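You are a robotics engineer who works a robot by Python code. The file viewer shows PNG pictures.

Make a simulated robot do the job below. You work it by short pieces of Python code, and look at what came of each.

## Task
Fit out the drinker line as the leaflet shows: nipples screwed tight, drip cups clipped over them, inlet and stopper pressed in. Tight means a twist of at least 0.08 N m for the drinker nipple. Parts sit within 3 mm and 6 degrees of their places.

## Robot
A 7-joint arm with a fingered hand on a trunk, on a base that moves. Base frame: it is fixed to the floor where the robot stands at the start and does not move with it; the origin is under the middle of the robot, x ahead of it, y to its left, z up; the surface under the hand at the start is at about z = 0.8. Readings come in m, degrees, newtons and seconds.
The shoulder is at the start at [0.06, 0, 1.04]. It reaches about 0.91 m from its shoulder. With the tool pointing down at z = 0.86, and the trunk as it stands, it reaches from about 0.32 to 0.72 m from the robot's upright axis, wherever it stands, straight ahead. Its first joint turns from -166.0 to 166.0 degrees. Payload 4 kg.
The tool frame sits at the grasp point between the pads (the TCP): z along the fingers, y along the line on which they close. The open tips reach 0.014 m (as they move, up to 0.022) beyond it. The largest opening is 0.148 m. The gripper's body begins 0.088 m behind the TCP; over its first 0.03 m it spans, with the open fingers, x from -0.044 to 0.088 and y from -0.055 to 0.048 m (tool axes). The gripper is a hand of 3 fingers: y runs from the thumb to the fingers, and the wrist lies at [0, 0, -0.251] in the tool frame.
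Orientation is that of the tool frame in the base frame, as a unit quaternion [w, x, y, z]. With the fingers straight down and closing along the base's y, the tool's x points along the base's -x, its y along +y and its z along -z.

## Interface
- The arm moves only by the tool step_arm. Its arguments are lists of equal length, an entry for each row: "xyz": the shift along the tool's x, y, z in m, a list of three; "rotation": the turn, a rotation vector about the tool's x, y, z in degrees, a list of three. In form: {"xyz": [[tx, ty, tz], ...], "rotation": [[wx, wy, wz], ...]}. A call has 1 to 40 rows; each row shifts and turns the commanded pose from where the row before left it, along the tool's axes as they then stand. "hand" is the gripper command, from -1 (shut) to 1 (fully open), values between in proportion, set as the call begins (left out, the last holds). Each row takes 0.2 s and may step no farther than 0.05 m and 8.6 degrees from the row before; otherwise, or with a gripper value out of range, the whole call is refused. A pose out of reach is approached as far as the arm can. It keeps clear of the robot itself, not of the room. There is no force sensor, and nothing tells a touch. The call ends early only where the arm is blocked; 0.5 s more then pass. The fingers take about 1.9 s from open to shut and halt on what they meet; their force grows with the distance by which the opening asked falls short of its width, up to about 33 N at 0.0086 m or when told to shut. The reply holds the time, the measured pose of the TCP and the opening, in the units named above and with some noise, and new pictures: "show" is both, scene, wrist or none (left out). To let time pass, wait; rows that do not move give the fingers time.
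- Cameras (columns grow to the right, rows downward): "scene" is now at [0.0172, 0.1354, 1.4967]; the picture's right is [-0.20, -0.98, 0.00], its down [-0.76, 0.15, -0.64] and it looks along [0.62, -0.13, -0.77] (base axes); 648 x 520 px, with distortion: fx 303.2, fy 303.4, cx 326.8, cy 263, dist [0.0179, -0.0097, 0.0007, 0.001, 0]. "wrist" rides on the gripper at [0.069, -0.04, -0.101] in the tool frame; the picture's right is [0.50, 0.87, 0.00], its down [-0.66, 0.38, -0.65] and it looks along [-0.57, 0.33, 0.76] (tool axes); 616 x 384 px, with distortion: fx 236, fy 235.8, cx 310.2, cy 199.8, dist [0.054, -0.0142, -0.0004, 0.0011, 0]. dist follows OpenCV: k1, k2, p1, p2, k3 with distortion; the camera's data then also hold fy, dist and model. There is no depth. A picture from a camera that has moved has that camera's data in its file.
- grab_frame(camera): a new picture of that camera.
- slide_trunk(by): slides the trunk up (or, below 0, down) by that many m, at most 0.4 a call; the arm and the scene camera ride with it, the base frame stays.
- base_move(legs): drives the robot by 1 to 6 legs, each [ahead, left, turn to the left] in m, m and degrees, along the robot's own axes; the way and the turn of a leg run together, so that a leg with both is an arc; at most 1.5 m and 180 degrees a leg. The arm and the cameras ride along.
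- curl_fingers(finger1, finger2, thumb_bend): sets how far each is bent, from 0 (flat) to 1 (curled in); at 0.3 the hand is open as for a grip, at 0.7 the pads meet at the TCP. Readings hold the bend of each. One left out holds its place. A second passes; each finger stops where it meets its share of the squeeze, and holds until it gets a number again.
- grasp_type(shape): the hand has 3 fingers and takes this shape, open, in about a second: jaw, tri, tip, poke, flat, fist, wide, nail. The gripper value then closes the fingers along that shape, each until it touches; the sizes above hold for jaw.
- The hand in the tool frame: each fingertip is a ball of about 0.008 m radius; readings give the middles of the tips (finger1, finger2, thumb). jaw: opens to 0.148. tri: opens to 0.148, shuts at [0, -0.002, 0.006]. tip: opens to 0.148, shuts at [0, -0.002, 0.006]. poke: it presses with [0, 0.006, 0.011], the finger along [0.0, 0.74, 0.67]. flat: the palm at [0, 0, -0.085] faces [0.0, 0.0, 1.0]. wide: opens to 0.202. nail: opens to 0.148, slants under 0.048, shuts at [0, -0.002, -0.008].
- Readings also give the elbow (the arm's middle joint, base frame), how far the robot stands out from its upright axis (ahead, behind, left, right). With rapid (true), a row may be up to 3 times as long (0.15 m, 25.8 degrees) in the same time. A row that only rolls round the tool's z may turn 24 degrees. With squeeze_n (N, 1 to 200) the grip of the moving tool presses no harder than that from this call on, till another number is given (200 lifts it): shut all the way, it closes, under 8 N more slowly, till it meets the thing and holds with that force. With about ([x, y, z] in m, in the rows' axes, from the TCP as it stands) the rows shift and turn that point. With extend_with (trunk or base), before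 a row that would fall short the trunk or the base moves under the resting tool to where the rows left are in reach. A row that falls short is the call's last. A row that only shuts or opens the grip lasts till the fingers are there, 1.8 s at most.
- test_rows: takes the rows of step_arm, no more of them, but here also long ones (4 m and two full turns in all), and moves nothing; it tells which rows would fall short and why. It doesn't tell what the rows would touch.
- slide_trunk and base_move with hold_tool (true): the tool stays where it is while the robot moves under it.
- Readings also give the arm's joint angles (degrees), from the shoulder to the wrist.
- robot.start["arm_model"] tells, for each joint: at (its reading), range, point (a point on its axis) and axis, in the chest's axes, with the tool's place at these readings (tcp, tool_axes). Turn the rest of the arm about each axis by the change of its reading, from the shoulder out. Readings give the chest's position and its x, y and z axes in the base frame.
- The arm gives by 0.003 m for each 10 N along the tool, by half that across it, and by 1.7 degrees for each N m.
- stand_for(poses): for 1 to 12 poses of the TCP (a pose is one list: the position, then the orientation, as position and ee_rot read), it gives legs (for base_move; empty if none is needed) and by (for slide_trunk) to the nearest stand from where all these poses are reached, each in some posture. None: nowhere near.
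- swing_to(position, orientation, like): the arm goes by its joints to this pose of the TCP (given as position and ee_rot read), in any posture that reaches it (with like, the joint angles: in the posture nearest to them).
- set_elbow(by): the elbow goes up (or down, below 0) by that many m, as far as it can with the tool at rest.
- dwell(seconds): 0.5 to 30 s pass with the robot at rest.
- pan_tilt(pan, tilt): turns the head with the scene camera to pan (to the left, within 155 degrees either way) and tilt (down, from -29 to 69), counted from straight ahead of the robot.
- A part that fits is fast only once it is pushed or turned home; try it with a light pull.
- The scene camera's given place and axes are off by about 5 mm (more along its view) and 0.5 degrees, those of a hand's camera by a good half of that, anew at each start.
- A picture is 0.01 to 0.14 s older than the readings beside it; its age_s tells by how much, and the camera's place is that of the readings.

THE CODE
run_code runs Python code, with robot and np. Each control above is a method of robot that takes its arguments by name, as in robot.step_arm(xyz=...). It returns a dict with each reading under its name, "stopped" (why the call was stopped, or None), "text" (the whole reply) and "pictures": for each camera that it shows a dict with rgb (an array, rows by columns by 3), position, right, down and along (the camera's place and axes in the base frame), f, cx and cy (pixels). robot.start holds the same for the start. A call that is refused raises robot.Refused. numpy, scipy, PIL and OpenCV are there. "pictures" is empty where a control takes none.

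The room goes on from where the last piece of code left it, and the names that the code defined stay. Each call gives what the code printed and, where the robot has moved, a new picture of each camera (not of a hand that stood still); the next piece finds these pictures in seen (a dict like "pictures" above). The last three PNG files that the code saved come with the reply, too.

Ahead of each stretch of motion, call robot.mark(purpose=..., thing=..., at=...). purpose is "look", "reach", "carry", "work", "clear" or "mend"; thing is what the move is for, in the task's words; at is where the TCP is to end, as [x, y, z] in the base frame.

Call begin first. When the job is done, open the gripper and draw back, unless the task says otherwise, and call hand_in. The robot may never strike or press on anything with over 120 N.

Request:
begin()

```text
The code runs in /workdir/runs/start0.
clock: 0.0
position: [0.3831, 0.1014, 1.0771]
ee_rot: [0.0, -0.001, 1.0, 0.0]
opening: 0.1478
shape: jaw
bend: [0.3, 0.3, 0.3]
fingertips: [[0.0708, 0.0412, 0.0066], [-0.0702, 0.0412, 0.0062], [0.0002, -0.0824, 0.0054]]
joint angles: [-13.5, -3.3, 3.6, 108.9, 0.2, 74.4, -72.9]
elbow: [0.0716, 0.0043, 1.3803]
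trunk travel left (down, up): [-0.475, 0.115]
robot x, y, heading: [0.0016, -0.0029, -0.1]
stands out: [0.466, 0.285, 0.324, 0.261]
chest position: [0.0001, -0.0004, 1.0403]
chest axes: [[1.0, 0.0, 0.0], [0.0, 1.0, -0.0001], [0.0, 0.0001, 1.0]]
head pan, tilt: [-11.5, 50.5]
at 0 s; pictures: scene, wrist
```

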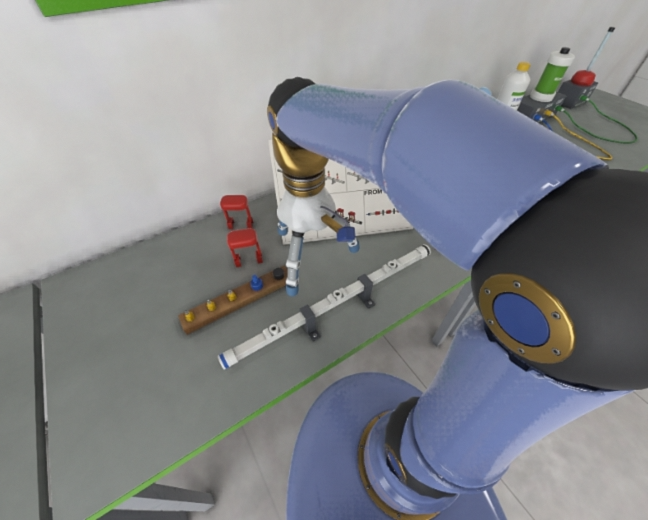

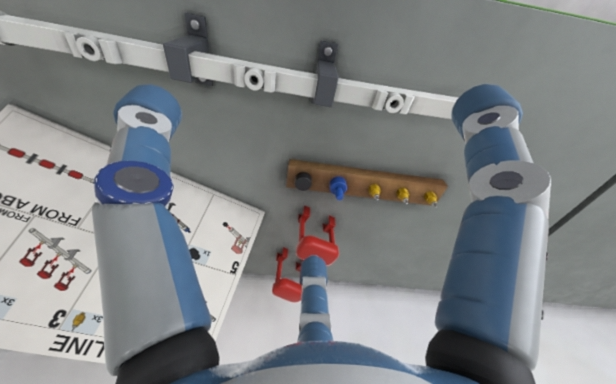

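```python
import cv2, json
from PIL import Image
print({k:v for k,v in robot.start.items() if k not in('pictures','text')})
for c,p in robot.start['pictures'].items():
    print(c,{k:v for k,v in p.items() if k!='rgb'})
def save(img,name,crop=None,s=2):
    if crop: img=img[crop[1]:crop[3],crop[0]:crop[2]]
    im=cv2.resize(img,None,fx=s,fy=s,interpolation=cv2.INTER_CUBIC)
    Image.fromarray(im).save(name)
S0=robot.start['pictures']['scene'];W0=robot.start['pictures']['wrist']
save(S0['rgb'],'s0.png',(160,130,460,390),4)
save(W0['rgb'],'w0.png',None,2.5)
```

```text
{'stopped': None, 'clock': 0.0, 'position': [0.3831, 0.1014, 1.0771], 'ee_rot': [0.0, -0.001, 1.0, 0.0], 'opening': 0.1478, 'shape': 'jaw', 'bend': [0.3, 0.3, 0.3], 'fingertips': [[0.0708, 0.0412, 0.0066], [-0.0702, 0.0412, 0.0062], [0.0002, -0.0824, 0.0054]], 'joint angles': [-13.5, -3.3, 3.6, 108.9, 0.2, 74.4, -72.9], 'elbow': [0.0716, 0.0043, 1.3803], 'trunk travel left (down, up)': [-0.475, 0.115], 'robot x, y, heading': [0.0016, -0.0029, -0.1], 'stands out': [0.466, 0.285, 0.324, 0.261], 'chest position': [0.0001, -0.0004, 1.0403], 'chest axes': [[1.0, 0.0, 0.0], [0.0, 1.0, -0.0001], [0.0, 0.0001, 1.0]], 'head pan, tilt': [-11.5, 50.5], 'arm_model': {'at': [-13.52, -3.34, 3.61, 108.89, 0.19, 74.41, -72.9], 'range': [[-164.0, 164.0], [-84.0, 118.0], [-147.0, 147.0], [2.0, 147.0], [-164.0, 164.0], [-115.0, 115.0], [-172.0, 172.0]], 'point': [[0.06, -0.0001, -0.1617], [0.06, -0.0001, 0.0002], [0.0543, -0.0015, 0.101], [0.0757, 0.006, 0.3383], [0.1804, 0.0383, 0.3458], [0.3829, 0.1004, 0.2868], [0.3829, 0.1004, 0.2168]], 'axis': [[0.0, 0.0001, -1.0], [-0.2337, 0.9723, 0.0001], [-0.0567, -0.0137, 0.9983], [-0.2943, 0.9557, -0.0036], [0.921, 0.2826, -0.2682], [-0.2935, 0.956, -0.0003], [0.0006, -0.0001, -1.0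]], 'slides': [False, False, False, False, False, False, False], 'tcp': [0.3831, 0.1004, 0.0361], 'tool_axes': [[-1.0, 0.0006, -0.0006], [0.0006, 1.0, -0.0001], [0.0006, -0.0001, -1.0]]}}
scene {'position': array([0.0172, 0.1354, 1.4967]), 'right': array([-1.988e-01, -9.800e-01,  1.000e-04]), 'down': array([-0.7557,  0.1533, -0.6367]), 'along': array([ 0.624 , -0.1267, -0.7711]), 'f': 303.2, 'cx': 326.8, 'cy': 263.0, 'fy': 303.4, 'dist': array([ 0.0179, -0.0097,  0.0007,  0.001 ,  0.    ]), 'model': 'radial', 'age_s': 0.037}
wrist {'position': array([0.3143, 0.0599, 1.1772]), 'right': array([-4.997e-01,  8.662e-01,  1.000e-04]), 'down': array([0.6548, 0.3777, 0.6547]), 'along': array([ 0.5671,  0.3273, -0.7558]), 'f': 236.0, 'cx': 310.2, 'cy': 199.8, 'fy': 235.8, 'dist': array([ 0.054 , -0.0142, -0.0004,  0.0011,  0.    ]), 'model': 'radial', 'age_s': 0.038}
at 0 s; pictures: s0.png, w0.png
```

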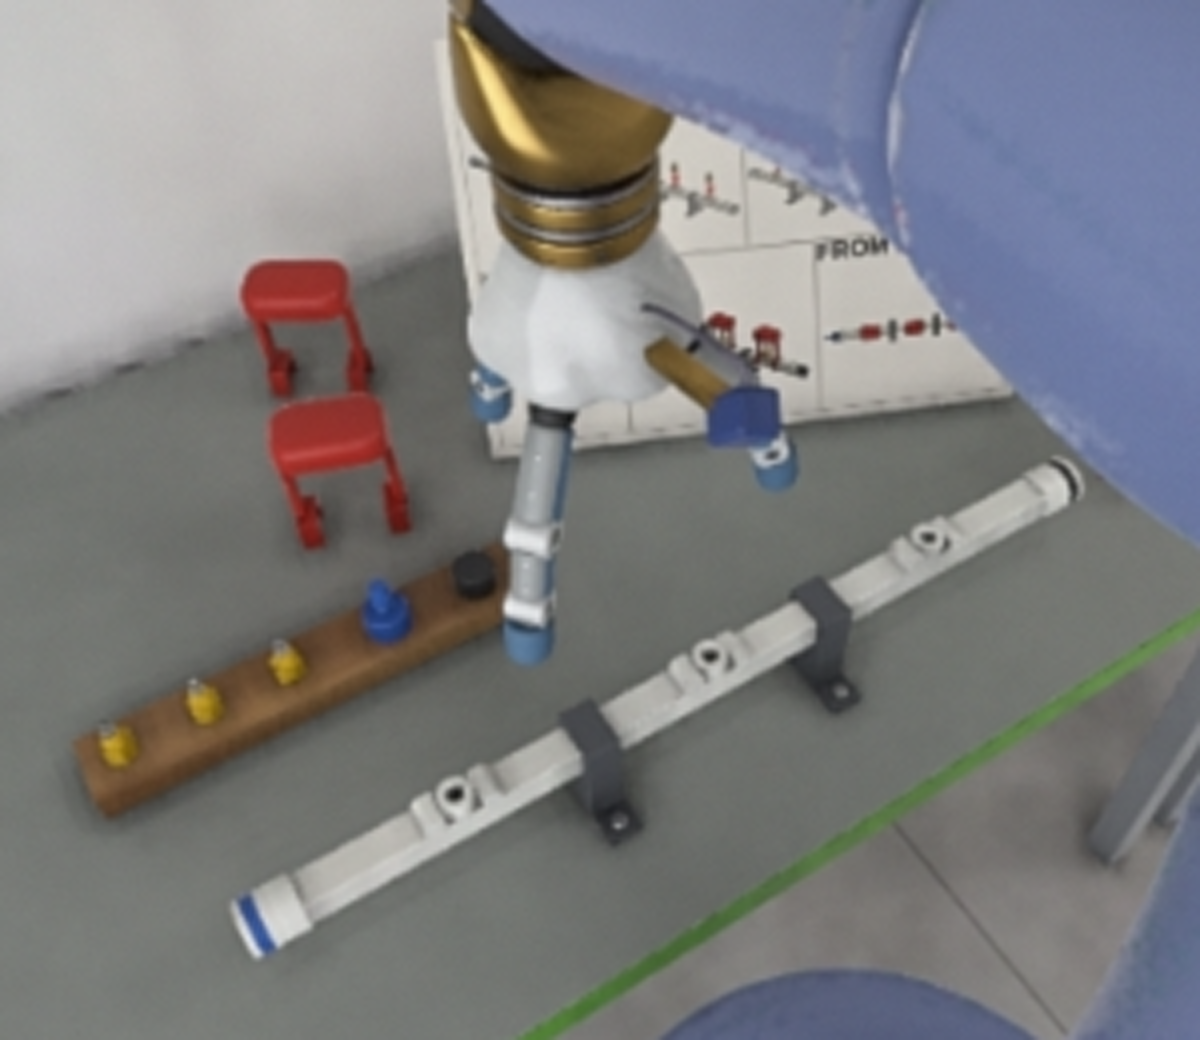

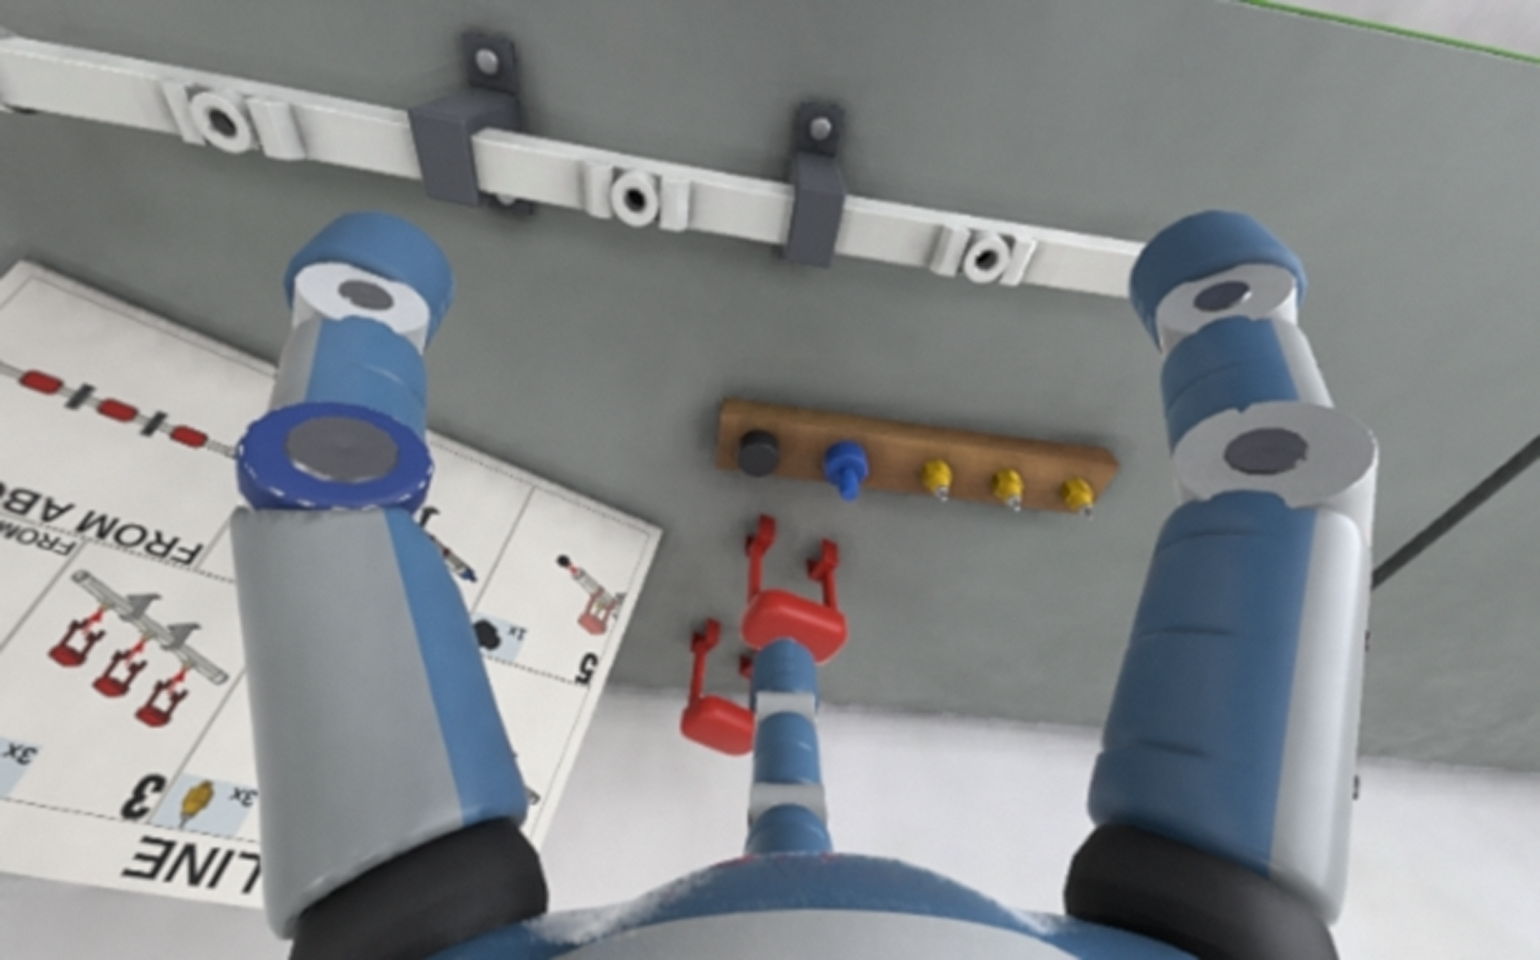

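```python
from scipy.spatial.transform import Rotation as Rot
np.set_printoptions(precision=4,suppress=True,linewidth=150)
def Kof(p): return np.array([[p['f'],0,p['cx']],[0,p['fy'],p['cy']],[0,0,1.]])
def Rof(p): return np.array([p['right'],p['down'],p['along']]).T
def ray(p,uv):
    n=cv2.undistortPointsIter(np.array([[uv]],float),Kof(p),np.array(p['dist']),None,None,(3,50,1e-9))[0,0] if hasattr(cv2,'undistortPointsIter') else cv2.undistortPoints(np.array([[uv]],float),Kof(p),np.array(p['dist']))[0,0]
    d=Rof(p)@np.array([n[0],n[1],1.]); return np.array(p['position']),d/np.linalg.norm(d)
def proj(p,X):
    X=np.atleast_2d(X); c=(X-p['position'])@Rof(p)
    uv,_=cv2.projectPoints(c.astype(float),np.zeros(3),np.zeros(3),Kof(p),np.array(p['dist']))
    return uv[:,0].squeeze()
def onz(p,uv,z):
    o,d=ray(p,uv); return o+d*(z-o[2])/d[2]
def tri(*obs):
    A=np.zeros((3,3));b=np.zeros(3)
    for p,uv in obs:
        o,d=ray(p,uv);M=np.eye(3)-np.outer(d,d);A+=M;b+=M@o
    X=np.linalg.solve(A,b)
    return X,[round(float(np.linalg.norm(proj(p,X)-uv)),2) for p,uv in obs]
def s_(x,y): return (160+(x+.5)/4-.5,130+(y+.5)/4-.5)
def w_(x,y): return ((x+.5)/2.5-.5,(y+.5)/2.5-.5)
pts={'h1':((456,795),(987,259)),'h2':((711,655),(636,199)),'h3':((931,537),(222,122)),
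'bolt1':((619,822),(820,128)),'bolt2':((841,692),(487,61)),'stop':((474,568),(758,455)),'inl':((378,583),(850,494)),
'n3':((279,645),(943,495)),'n2':((194,683),(1015,505)),'n1':((108,727),(1089,512)),'cupA':((328,425),(795,625)),'cupB':((295,282),(720,725)),
'leafBL':((494,458),(661,528))}
for k,(a,b) in pts.items(): print(k,*tri((S0,s_(*a)),(W0,w_(*b))))
for uv in [(222,362),(428,250)]: print(onz(S0,uv,0.85))
for uv in [(90,518),(460,287),(0,293),(270,193),(600,90)]: print(onz(S0,uv,0.8))
```

```text
h1 [0.3474 0.189  0.8971] [1.37, 2.76]
h2 [0.3996 0.0384 0.9103] [2.42, 6.4]
h3 [ 0.4914 -0.1387  0.8546] [2.71, 7.8]
bolt1 [0.3503 0.103  0.8232] [2.02, 4.4]
bolt2 [ 0.413  -0.0533  0.8146] [2.79, 7.65]
stop [0.5154 0.1624 0.875 ] [0.52, 0.88]
inl [0.5014 0.2217 0.8926] [0.49, 0.79]
n3 [0.4831 0.2875 0.8718] [0.03, 0.06]
n2 [0.4676 0.3389 0.8683] [0.06, 0.1]
n1 [0.4471 0.3877 0.8676] [0.09, 0.1]
cupA [0.6122 0.2441 0.9191] [2.48, 3.73]
cupB [0.7899 0.27   0.9031] [1.94, 2.75]
leafBL [0.6318 0.1398 0.8501] [0.95, 1.48]
[0.3127 0.3079 0.85  ]
[ 0.5303 -0.2641  0.85  ]
[0.0965 0.5435 0.8   ]
[ 0.4225 -0.3255  0.8   ]
[0.6556 0.921  0.8   ]
[0.9496 0.1594 0.8   ]
[ 1.5006 -1.7098  0.8   ]
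at 0 s; pictures: none, as the robot has not moved
```

```python
def grab(cam,n=6):
    ps=[robot.grab_frame(camera=cam)['pictures'][cam] for _ in range(n)]
    p=dict(ps[-1]); p['rgb']=np.mean([q['rgb'].astype(float) for q in ps],0).round().astype(np.uint8)
    for k in('position','right','down','along'): p[k]=np.mean([q[k] for q in ps],0)
    p['_sd']=np.std([q['position'] for q in ps],0)
    return p
W0a=grab('wrist');S0a=grab('scene')
print(W0a['position'],W0a['_sd'],S0a['position'],S0a['_sd'])
save(np.ascontiguousarray(W0a['rgb'][100:384,0:360][::-1,::-1]),'w0.png',None,4)
save(S0a['rgb'],'s0.png',(260,130,440,260),7)
```

```text
[0.3143 0.0599 1.1772] [0. 0. 0.] [0.0172 0.1354 1.4967] [0. 0. 0.]
at 0 s; pictures: w0.png, s0.png
```

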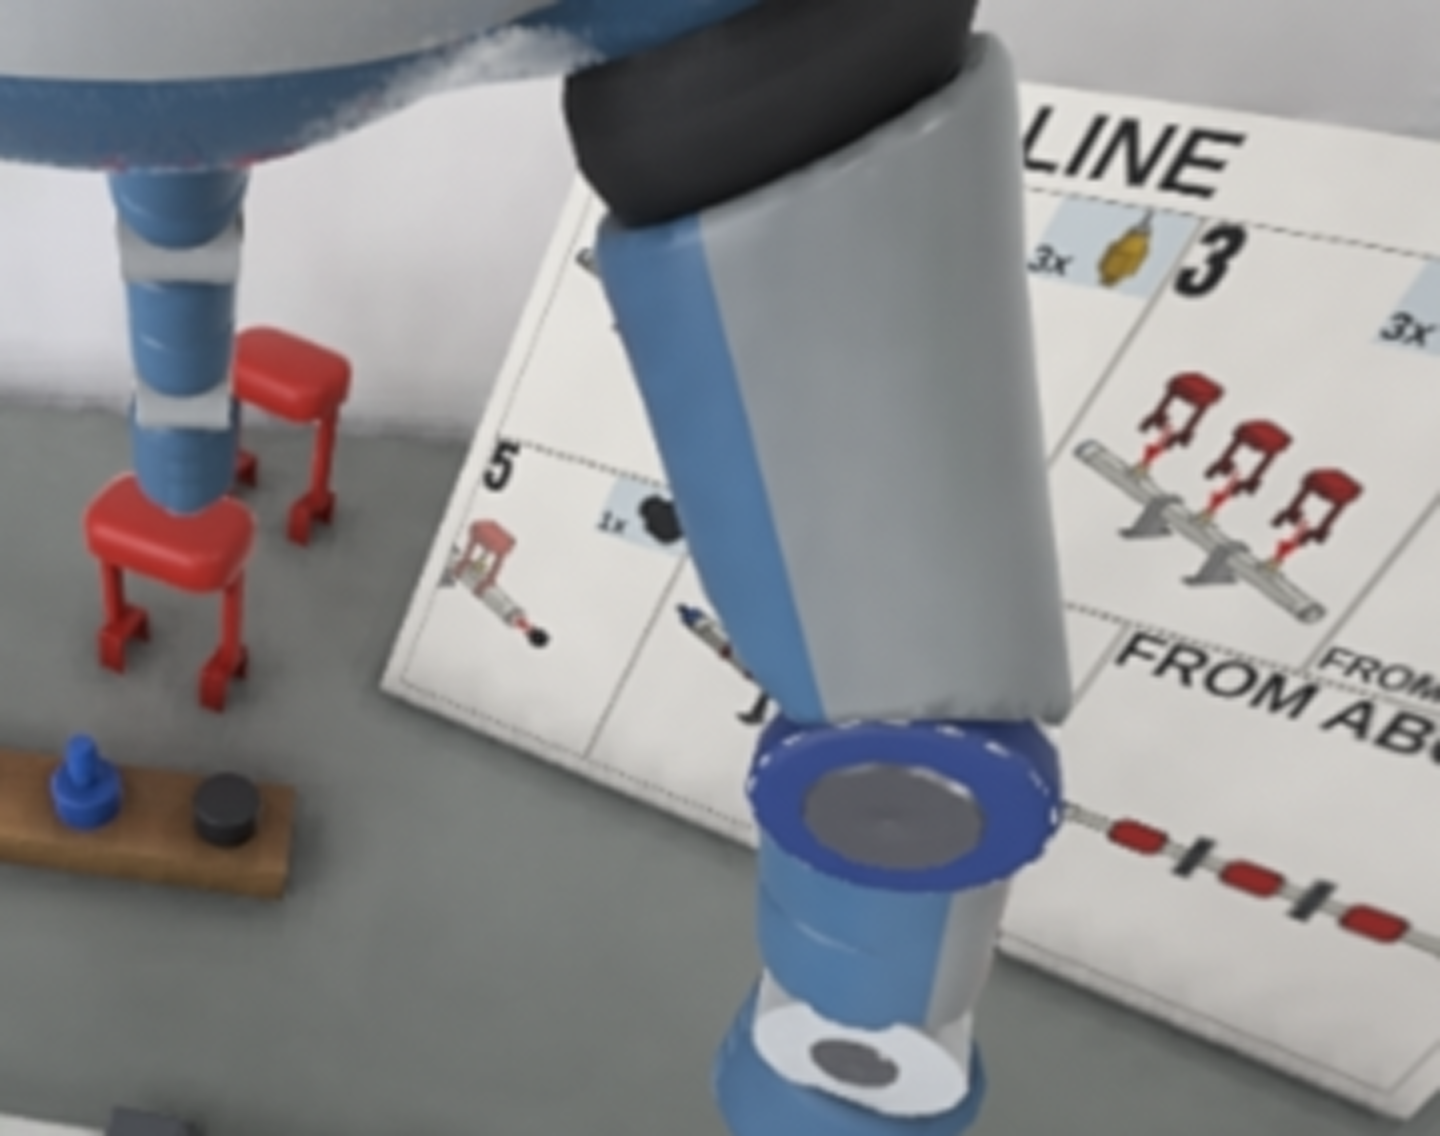

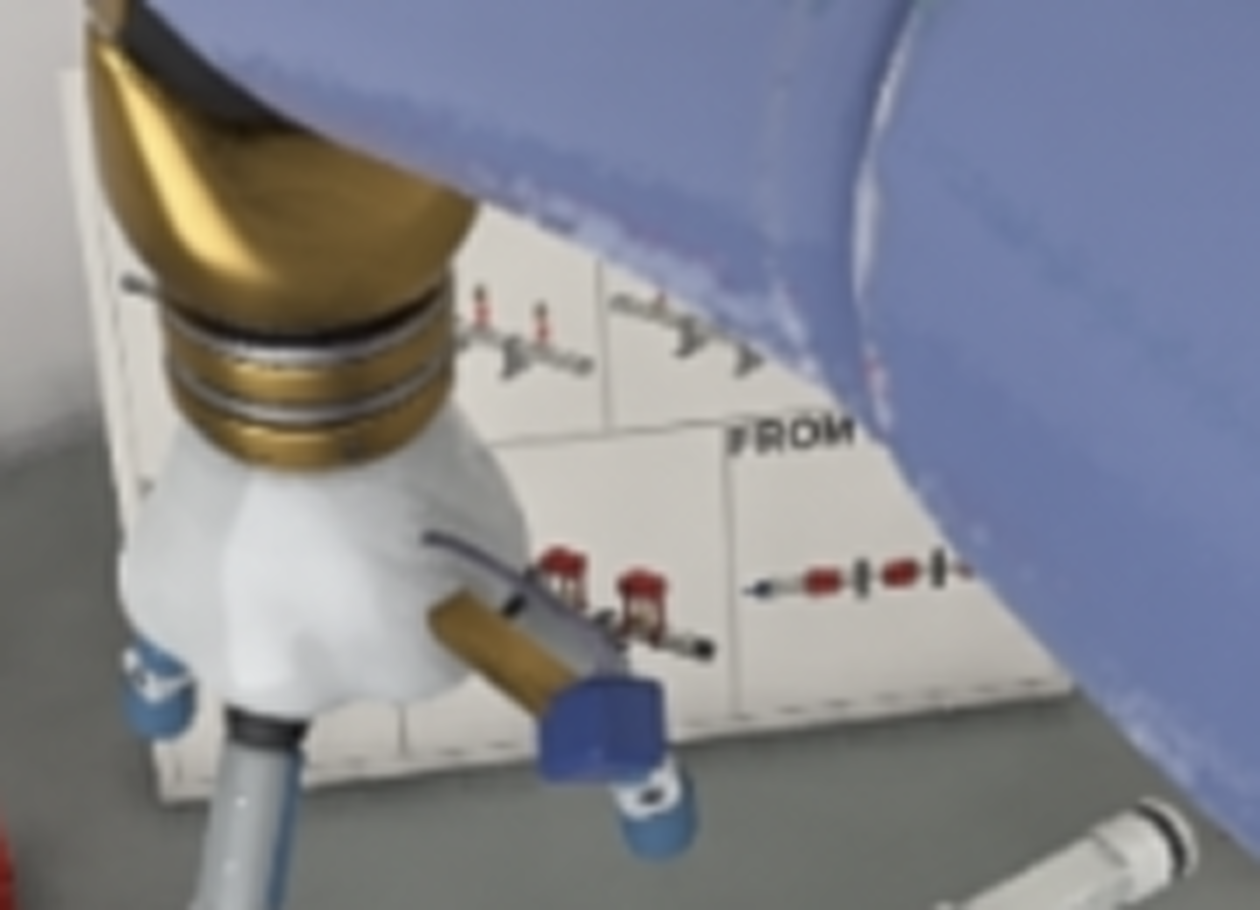

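```python
from scipy.spatial.transform import Slerp
R0=np.diag([-1.,1,-1])
def Rz(a): return Rot.from_euler('z',a,degrees=True).as_matrix()
def Rq(q): return Rot.from_quat([q[1],q[2],q[3],q[0]]).as_matrix()
def qR(R): q=Rot.from_matrix(R).as_quat(); return [float(q[3]),float(q[0]),float(q[1]),float(q[2])]
def down(psi): return Rz(psi)@R0
class St: pass
st=St(); st.p=np.array(robot.start['position']); st.R=Rq(robot.start['ee_rot']); st.last=robot.start
def yaw_of(R): M=R@R0; return np.degrees(np.arctan2(M[1,0],M[0,0]))
def rows_from(poses,p=None,R=None):
    p=st.p if p is None else p; R=st.R if R is None else R
    X=[];W=[]
    for q,Q in poses:
        X.append((R.T@(q-p)).tolist()); W.append(Rot.from_matrix(R.T@Q).as_rotvec(degrees=True).tolist()); p,R=q,Q
    return X,W
def path(wps,v=0.04,w=8.0,blend=0.03,ease=True,p=None,R=None):
    """flowing path through waypoints [(p,R),...]; v m/row, w deg/row"""
    P=[st.p if p is None else p]+[np.array(a,float) for a,_ in wps]; Q=[st.R if R is None else R]+[b for _,b in wps]
    L=[max(np.linalg.norm(P[i+1]-P[i])/v,np.degrees(Rot.from_matrix(Q[i].T@Q[i+1]).magnitude())/w,1e-6) for i in range(len(P)-1)]
    T=np.r_[0,np.cumsum(L)]; tot=T[-1]; P=np.array(P); sl=Slerp(T,Rot.from_matrix(np.array(Q)))
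    n=int(np.ceil(tot+(1.2 if ease and tot>1.5 else 0)))
    n=max(n,1)
    wt=np.ones(n)
    if ease and tot>1.5 and n>=3: wt[0]=0.5; wt[-1]=0.35
    s=np.minimum(np.cumsum(wt)/wt.sum()*tot,tot); s[-1]=tot
    out=[]
    for t in s:
        b=min(blend/v,t,tot-t)
        ts=np.linspace(t-b,t+b,9)
        q=np.array([np.interp(ts,T,P[:,k]).mean() for k in range(3)])
        out.append((q,sl(t).as_matrix()))
    return out
LOG=[]
def info(r):
    R=Rq(r['ee_rot']); p=np.array(r['position'])
    e=Rot.from_matrix(R@st.R.T).as_rotvec(degrees=True)
    print(f"t={r['clock']} p={p} d={np.round((p-st.p)*1000,1)} yaw={yaw_of(R):.1f} er={np.round(e,2)} op={r['opening']} j={r['joint angles']} stop={r['stopped']}")
def run(poses,**kw):
    X,W=rows_from(poses)
    r=robot.step_arm(xyz=X,rotation=W,**kw)
    st.p,st.R=np.array(poses[-1][0]),poses[-1][1]; st.last=r; LOG.append(r); info(r)
    if r['stopped']: print(r['text'])
    return r
def go(wps,v=0.04,w=8.0,blend=0.03,**kw): return run(path(wps,v,w,blend),**kw)
def test(wps):
    X,W=rows_from([(np.array(a,float),b) for a,b in wps]); r=robot.test_rows(xyz=X,rotation=W); print(r['text']); return r
def hand_for(op): return float(2*op/0.148-1)
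VIEWS={}
def view(name,cam='wrist',n=4):
    p=grab(cam,n); p['tcp']=np.array(st.last['position']); p['Rt']=Rq(st.last['ee_rot']); p['tips']=np.array(st.last['fingertips']); VIEWS[name]=p; return p
W0a['tcp']=st.p.copy();W0a['Rt']=st.R.copy();VIEWS['w0']=W0a;VIEWS['s0']=S0a
test([([0.405,0.22,1.02],down(20)),([0.447,0.388,0.95],down(100)),([0.447,0.388,0.86],down(100))])
robot.mark(purpose='reach',thing='drinker nipple',at=[0.447,0.388,0.86])
r=go([([0.405,0.22,1.02],down(20))],hand=hand_for(0.10))
print(r['text'])
view('w1');view('s1','scene')
save(VIEWS['w1']['rgb'],'w.png',None,2.5)
```

```text
every row is in reach
fingertips at the last pose, as now bent (base frame): [[0.42, 0.31, 0.853], [0.395, 0.45, 0.853], [0.529, 0.401, 0.853]]
t=1.5 p=[0.4056 0.2206 1.0189] d=[ 0.6  0.6 -1.1] yaw=19.9 er=[ 0.21  0.15 -0.08] op=0.0905 j=[-21.8, 10.9, 12.0, 102.6, -2.2, 66.8, -75.5] stop=None
clock: 1.5
position: [0.4056, 0.2206, 1.0189]
ee_rot: [-0.001, -0.173, 0.985, 0.002]
opening: 0.0905
shape: jaw
bend: [0.47, 0.47, 0.44]
fingertips: [[0.0427, 0.0255, 0.0065], [-0.0429, 0.0257, 0.0055], [0.0003, -0.0541, 0.0057]]
joint angles: [-21.8, 10.9, 12.0, 102.6, -2.2, 66.8, -75.5]
elbow: [0.1478, 0.0433, 1.3642]
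joints allow a turn about the tool's z of: [250.0, -100.0]
trunk travel left (down, up): [-0.475, 0.115]
robot x, y, heading: [0.0016, -0.0029, -0.1]
stands out: [0.464, 0.285, 0.324, 0.261]
chest position: [0.0002, -0.0004, 1.0403]
chest axes: [[1.0, 0.0, -0.0001], [0.0, 1.0, -0.0001], [0.0001, 0.0001, 1.0]]
head pan, tilt: [-11.5, 50.5]
at 2 s; pictures: scene, wrist, w.png
```

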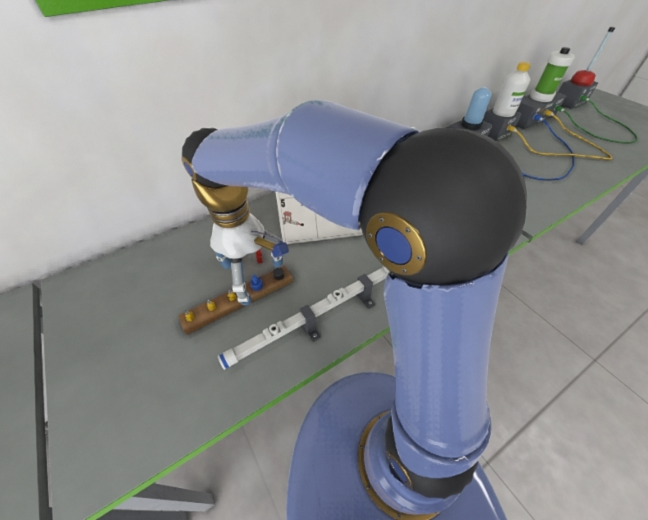

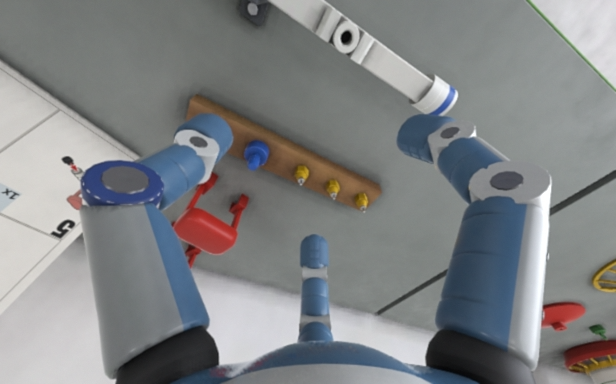

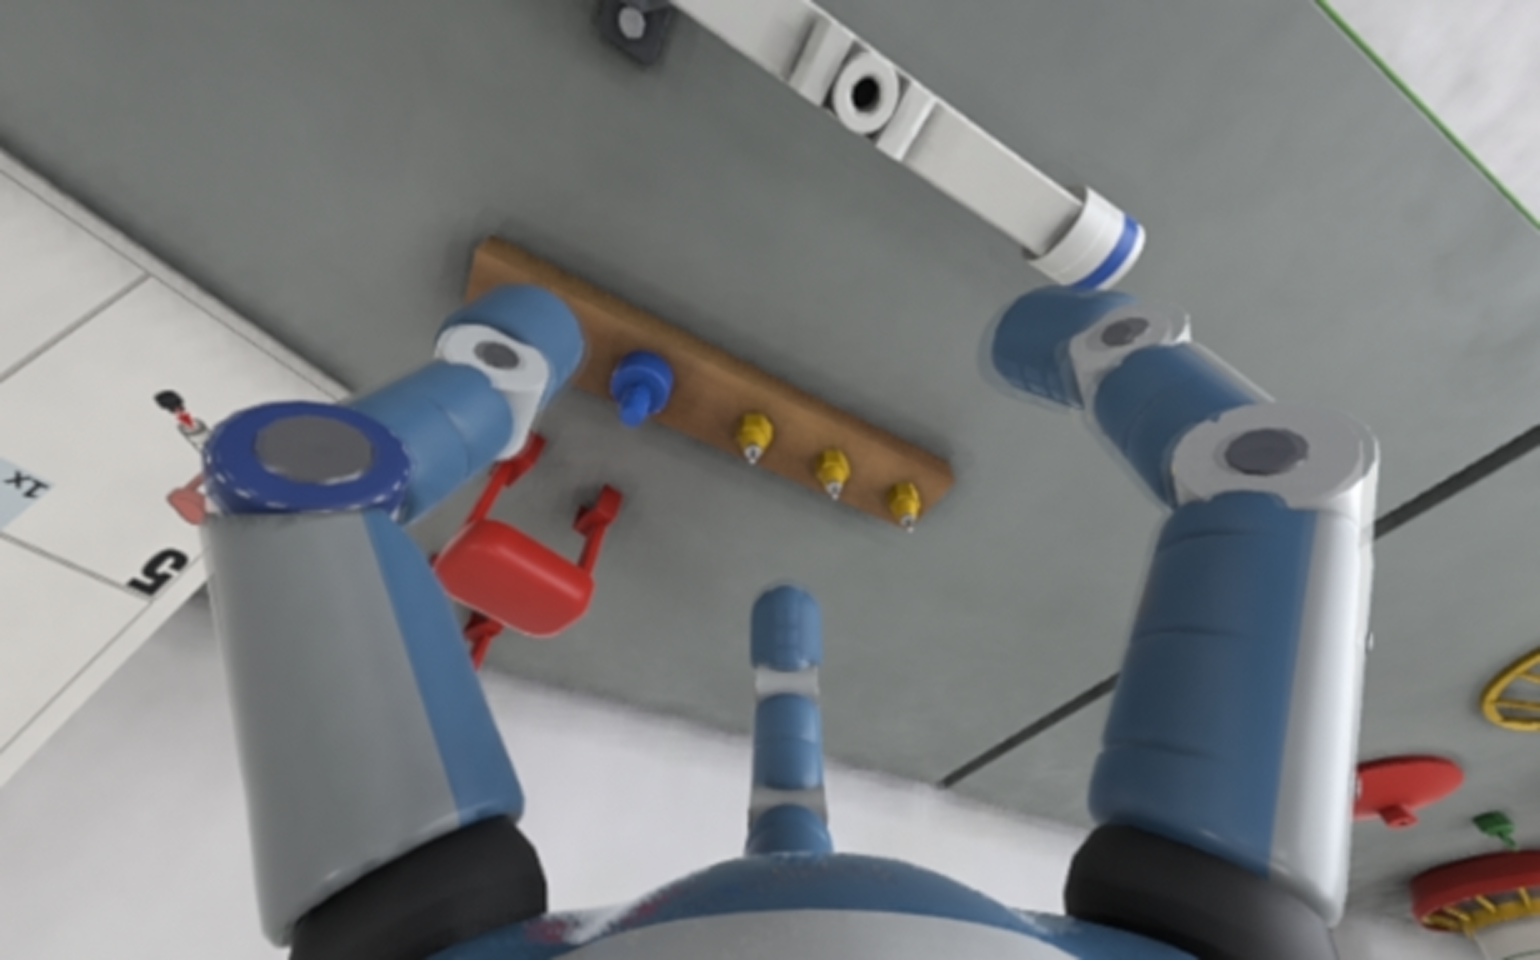

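```python
view('w1')
def zoom(p,c,h=24,s=12,marks=None):
    img=p['rgb']; x0=int(round(c[0]))-h; y0=int(round(c[1]))-h
    M=np.array([[s,0,(-x0+.5)*s-.5],[0,s,(-y0+.5)*s-.5]],float)
    im=cv2.warpAffine(img,M,(2*h*s,2*h*s),flags=cv2.INTER_CUBIC)
    for x in range(x0,x0+2*h):
        if x%10==0: X=int((x-x0+.5)*s); cv2.line(im,(X,0),(X,10),(0,255,0),1); cv2.putText(im,str(x),(X-14,24),0,0.45,(0,255,0),1)
    for y in range(y0,y0+2*h):
        if y%10==0: Y=int((y-y0+.5)*s); cv2.line(im,(0,Y),(10,Y),(0,255,0),1); cv2.putText(im,str(y),(12,Y+5),0,0.45,(0,255,0),1)
    if marks is not None:
        for u in np.atleast_2d(marks):
            X=(u[0]-x0+.5)*s-.5;Y=(u[1]-y0+.5)*s-.5
            if abs(X)<1e4 and abs(Y)<1e4: cv2.circle(im,(int(round(X)),int(round(Y))),1,(255,0,255),-1)
    return im
def sheet(ims,name,cols=3):
    while len(ims)%cols: ims.append(np.zeros_like(ims[0]))
    Image.fromarray(np.vstack([np.hstack(ims[i:i+cols]) for i in range(0,len(ims),cols)])).save(name)
W1=VIEWS['w1']
for k,(a,b) in {'h1':((987,259),(866,93)),'bolt1':((820,128),(631,21)),'inl':((850,494),(631,414)),'n3':((943,495),(753,458)),'n2':((1015,505),(835,495)),'n1':((1089,512),(910,528)),'cupA':((795,625),(513,578))}.items():
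    print(k,*tri((W0a,w_(*a)),(W1,w_(*b))))
sheet([zoom(W0a,w_(1078,495),20),zoom(W0a,w_(987,259),20),zoom(W0a,w_(846,470),20),zoom(W1,w_(903,505),20),zoom(W1,w_(866,93),20),zoom(W1,w_(640,390),20)],'z.png')
```

```text
h1 [0.351  0.1987 0.8823] [0.23, 0.34]
bolt1 [0.385  0.1216 0.781 ] [23.32, 33.29]
inl [0.5145 0.2343 0.8684] [0.66, 0.97]
n3 [0.4946 0.3035 0.8502] [0.17, 0.26]
n2 [0.4774 0.3583 0.8467] [0.4, 0.5]
n1 [0.4605 0.4207 0.8367] [0.05, 0.06]
cupA [0.6182 0.2515 0.9045] [0.16, 0.28]
at 2 s; pictures: z.png
```

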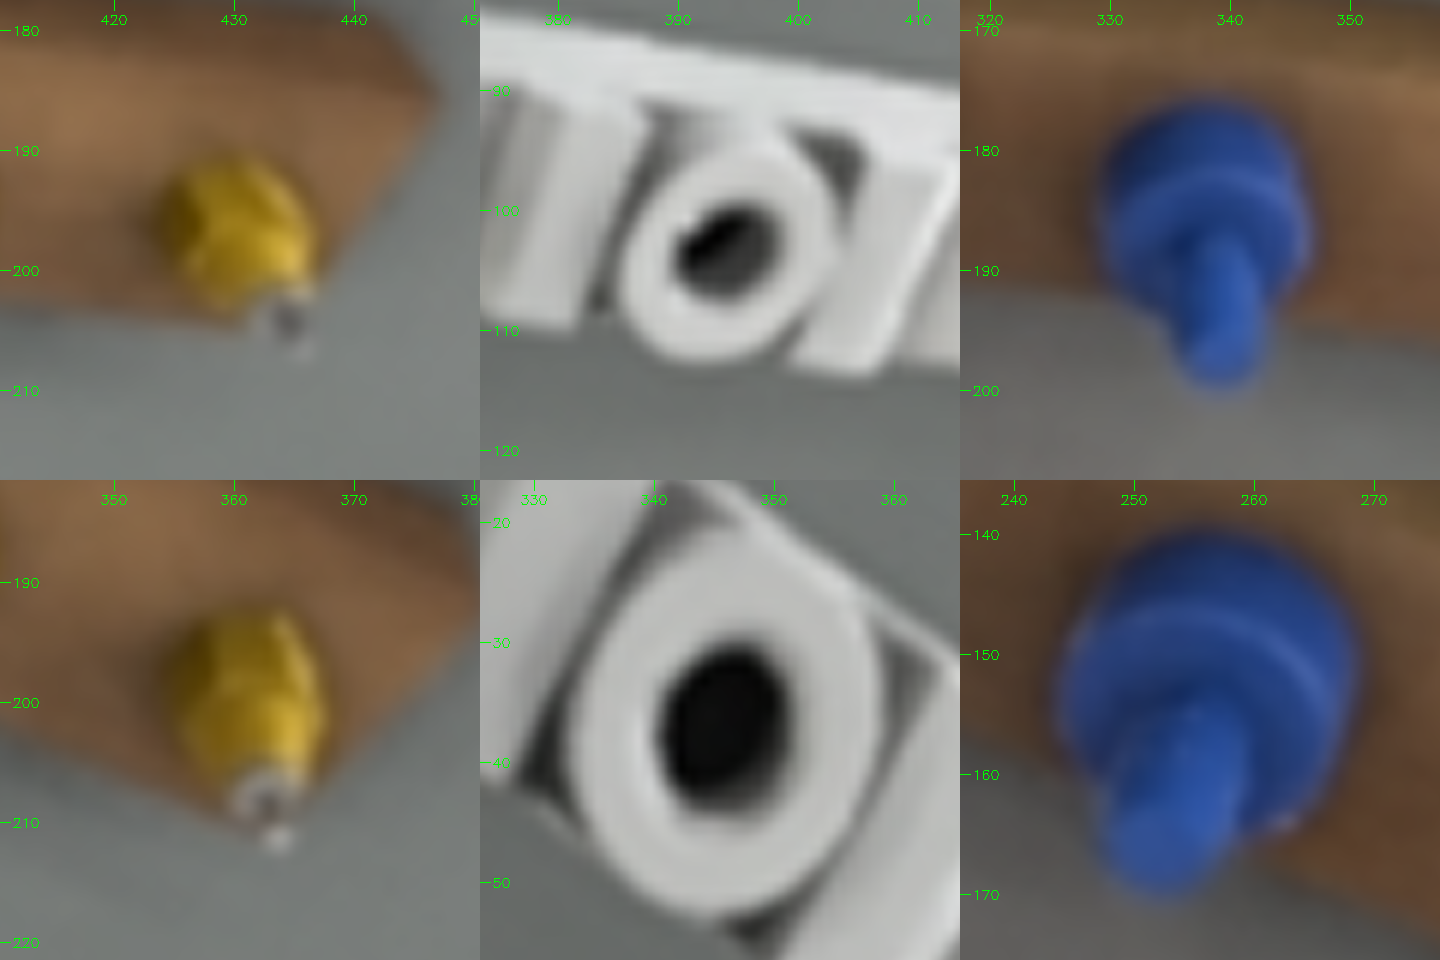

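```python
r=go([([0.453,0.402,0.93],down(100))],hand=hand_for(0.05))
print(r['text'])
view('w2');view('s2','scene')
save(VIEWS['w2']['rgb'],'w.png',None,2.5)
save(VIEWS['s2']['rgb'],'s.png',(240,90,520,300),5)
```

```text
t=4.5 p=[0.4533 0.4    0.9291] d=[ 0.3 -2.  -0.9] yaw=99.7 er=[ 0.16  0.01 -0.34] op=0.0493 j=[-29.9, 43.6, 27.0, 71.5, -19.5, 69.2, -132.6] stop=None
clock: 4.5
position: [0.4533, 0.4, 0.9291]
ee_rot: [-0.001, 0.764, -0.645, -0.001]
opening: 0.0493
shape: jaw
bend: [0.57, 0.57, 0.57]
fingertips: [[0.0281, 0.0161, 0.006], [-0.0285, 0.0162, 0.0056], [-0.0002, -0.0331, 0.0061]]
joint angles: [-29.9, 43.6, 27.0, 71.5, -19.5, 69.2, -132.6]
elbow: [0.274, 0.1422, 1.2635]
joints allow a turn about the tool's z of: [340.0, -50.0]
trunk travel left (down, up): [-0.475, 0.115]
robot x, y, heading: [0.0016, -0.0029, -0.1]
stands out: [0.526, 0.285, 0.461, 0.261]
chest position: [0.0001, -0.0004, 1.0403]
chest axes: [[1.0, 0.0, 0.0], [0.0, 1.0, -0.0001], [0.0, 0.0001, 1.0]]
head pan, tilt: [-11.5, 50.5]
at 4 s; pictures: scene, wrist, w.png, s.png
```

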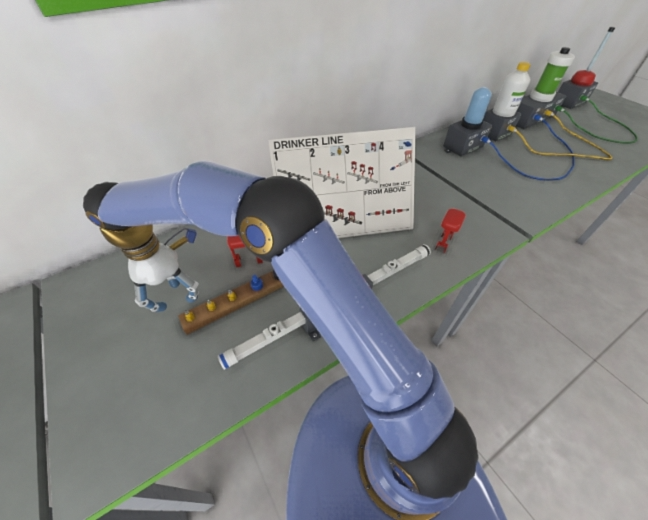

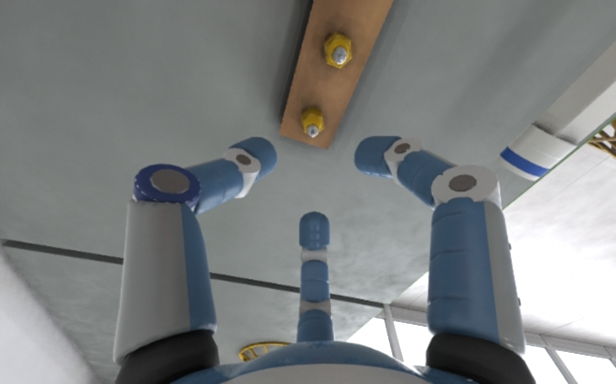

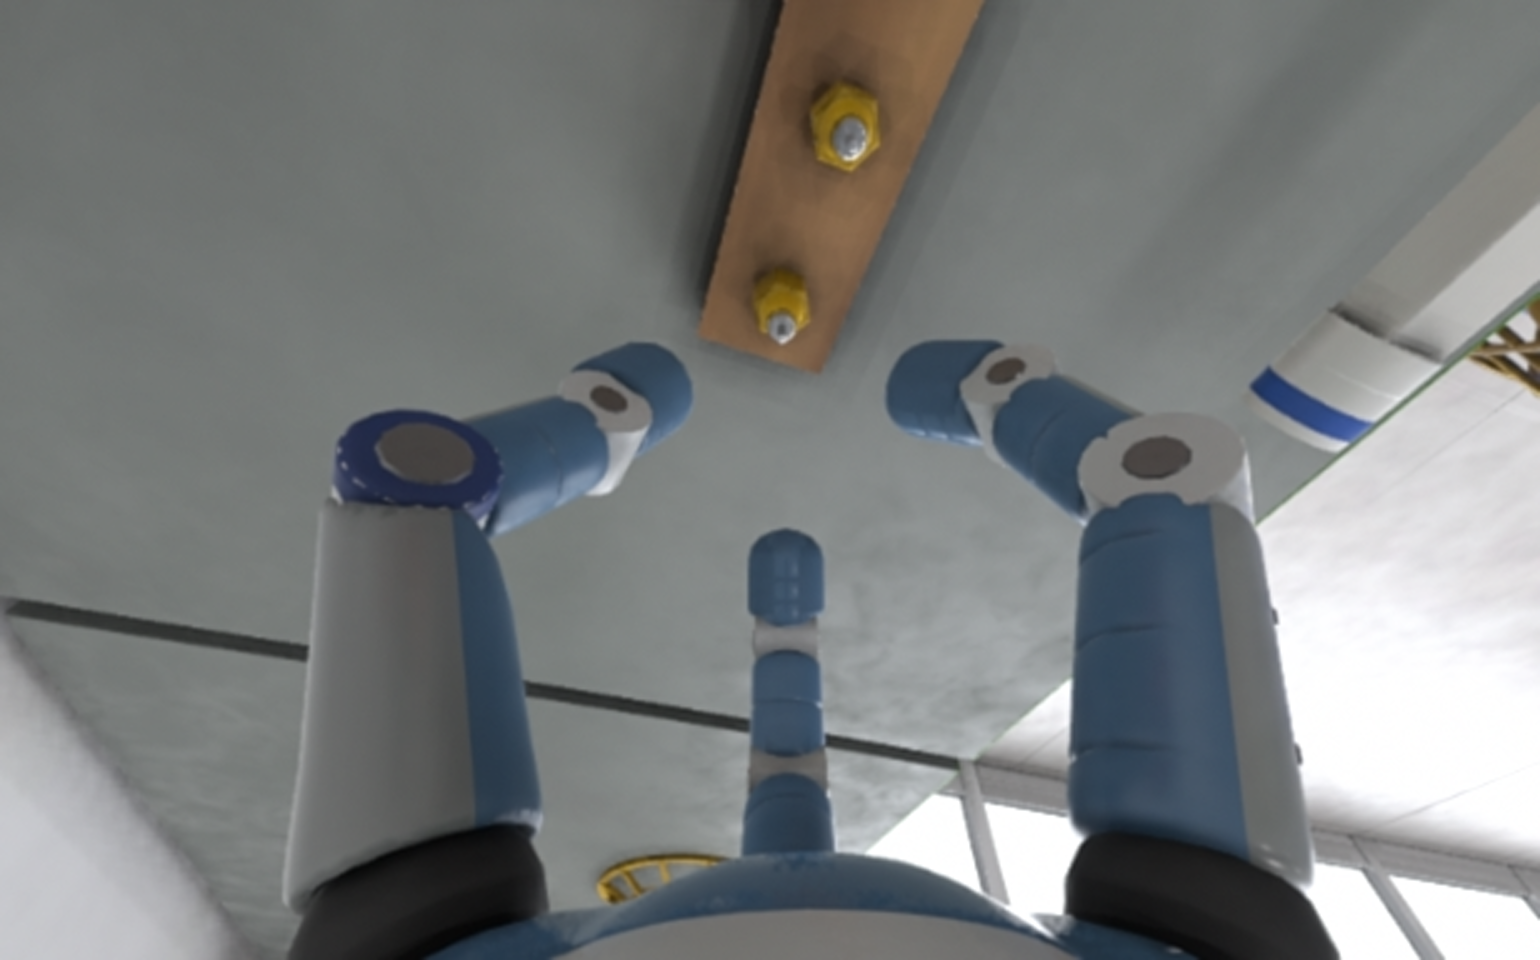

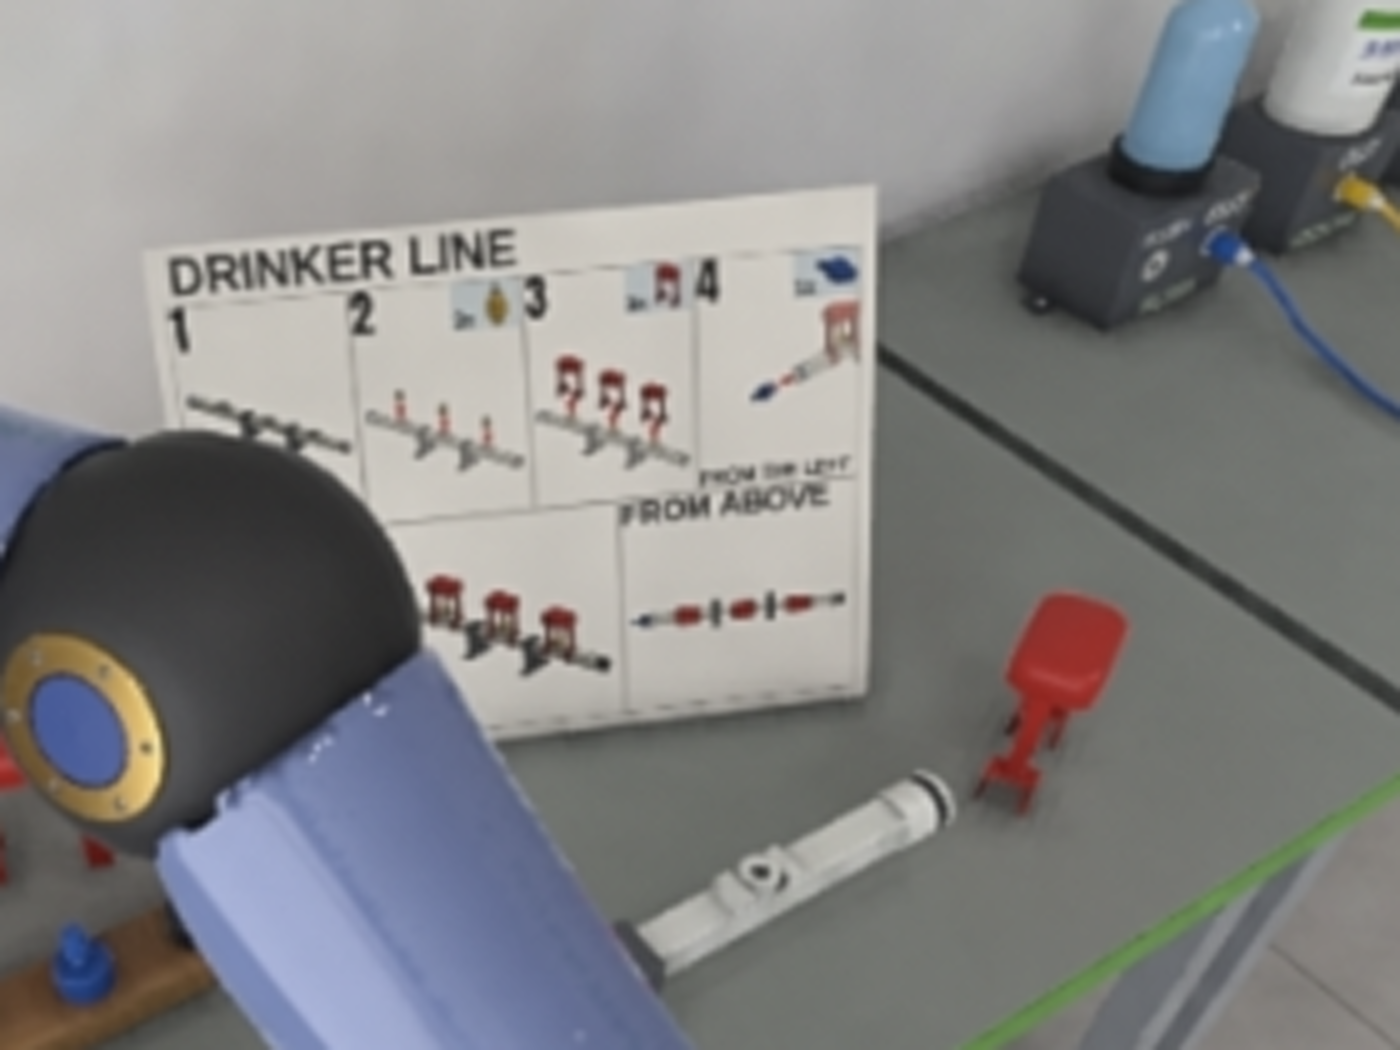

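```python
W2=VIEWS['w2']
def ball_pts(p,c,rad,n=40):
    d=c-p['position']; D=np.linalg.norm(d); d/=D; a=np.cross(d,[0.3,0.5,0.8]);a/=np.linalg.norm(a);b=np.cross(d,a)
    t=np.linspace(0,2*np.pi,n,endpoint=False); rr=rad*np.sqrt(1-(rad/D)**2)
    return proj(p,c-d*rad*rad/D+rr*(np.outer(np.cos(t),a)+np.outer(np.sin(t),b)))
def tips_w(p): return p['tcp']+p['tips']@p['Rt'].T
print(W2['Rt'].T@(W2['position']-W2['tcp']), W2['Rt'].T@Rof(W2))
ims=[zoom(W2,w_(781,305),20),zoom(W2,w_(846,128),20),zoom(W2,w_(1310,380),40,6)]
for c in tips_w(W2): ims.append(zoom(W2,proj(W2,c),30,8,ball_pts(W2,c,0.008)))
sheet(ims,'z.png')
print(tri((W0a,(435.5,205.5)),(W1,(363.5,211)),(W2,w_(781,340))))
print(tri((W0a,w_(1015,507)),(W1,w_(835,495)),(W2,w_(850,155))))
```

```text
[ 0.0692 -0.0392 -0.1006] [[ 0.5027 -0.6554 -0.5638]
 [ 0.8645  0.3801  0.3289]
 [-0.0012 -0.6526  0.7576]]
(array([0.4515, 0.3985, 0.8608]), [0.65, 0.3, 1.88])
(array([0.4709, 0.3495, 0.8599]), [1.67, 0.46, 6.0])
at 4 s; pictures: z.png
```

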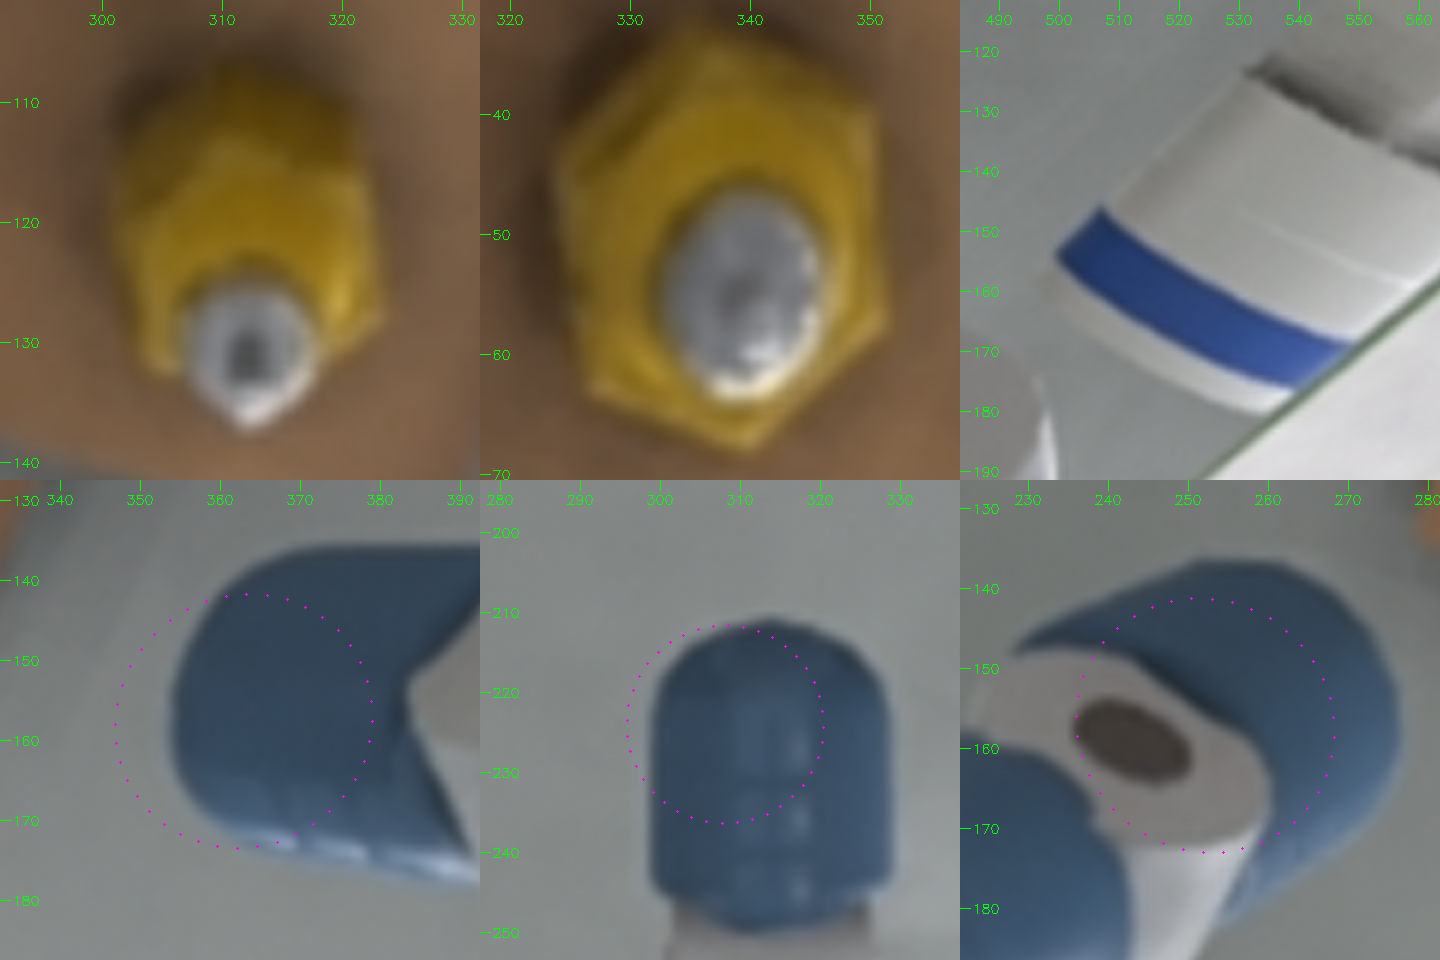

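```python
am=robot.start['arm_model']
def orth(M): U,_,V=np.linalg.svd(M); return U@V
Rt0=orth(np.array(am['tool_axes']).T); pt0=np.array(am['tcp'])+np.array(robot.start['chest position'])
Rm=Rt0.T@orth(Rof(W0)); pm=Rt0.T@(W0['position']-pt0); print(Rm,pm)
def tool_of(p):
    R=orth(Rof(p))@Rm.T; return p['position']-R@pm,R
for k in('w0','w1','w2'):
    v=VIEWS[k]; v['tcp'],v['Rt']=tool_of(v); print(k,v['tcp'],yaw_of(v['Rt']),v['Rt'][:,2])
g=robot.grab_frame(camera='wrist'); print({k:v for k,v in g.items() if k!='pictures'})
sheet([zoom(W0a,(293,175),20),zoom(W0a,(440,190),20),zoom(W0a,(390,197),20),
       zoom(W1,(195,108),20),zoom(W1,(370,198),20),zoom(W1,(318,184),20),
       zoom(W2,(285,132),20),zoom(W2,(325,140),20),zoom(W1,(436,95),30,8)],'z.png')
```

```text
[[ 0.5002 -0.6549 -0.5664]
 [ 0.8659  0.378   0.3277]
 [-0.0005 -0.6544  0.7562]] [ 0.0688 -0.0402 -0.1008]
w0 [0.3832 0.1    1.0764] -0.03437574453820545 [ 0.0006 -0.0001 -1.    ]
w1 [0.4062 0.219  1.0182] 19.90821294015899 [-0.0019  0.0021 -1.    ]
w2 [0.4524 0.3991 0.9287] 99.81709131880135 [ 0.0006  0.0006 -1.    ]
{'stopped': None, 'text': 'taken', 'taken': ''}
at 4 s; pictures: z.png
```

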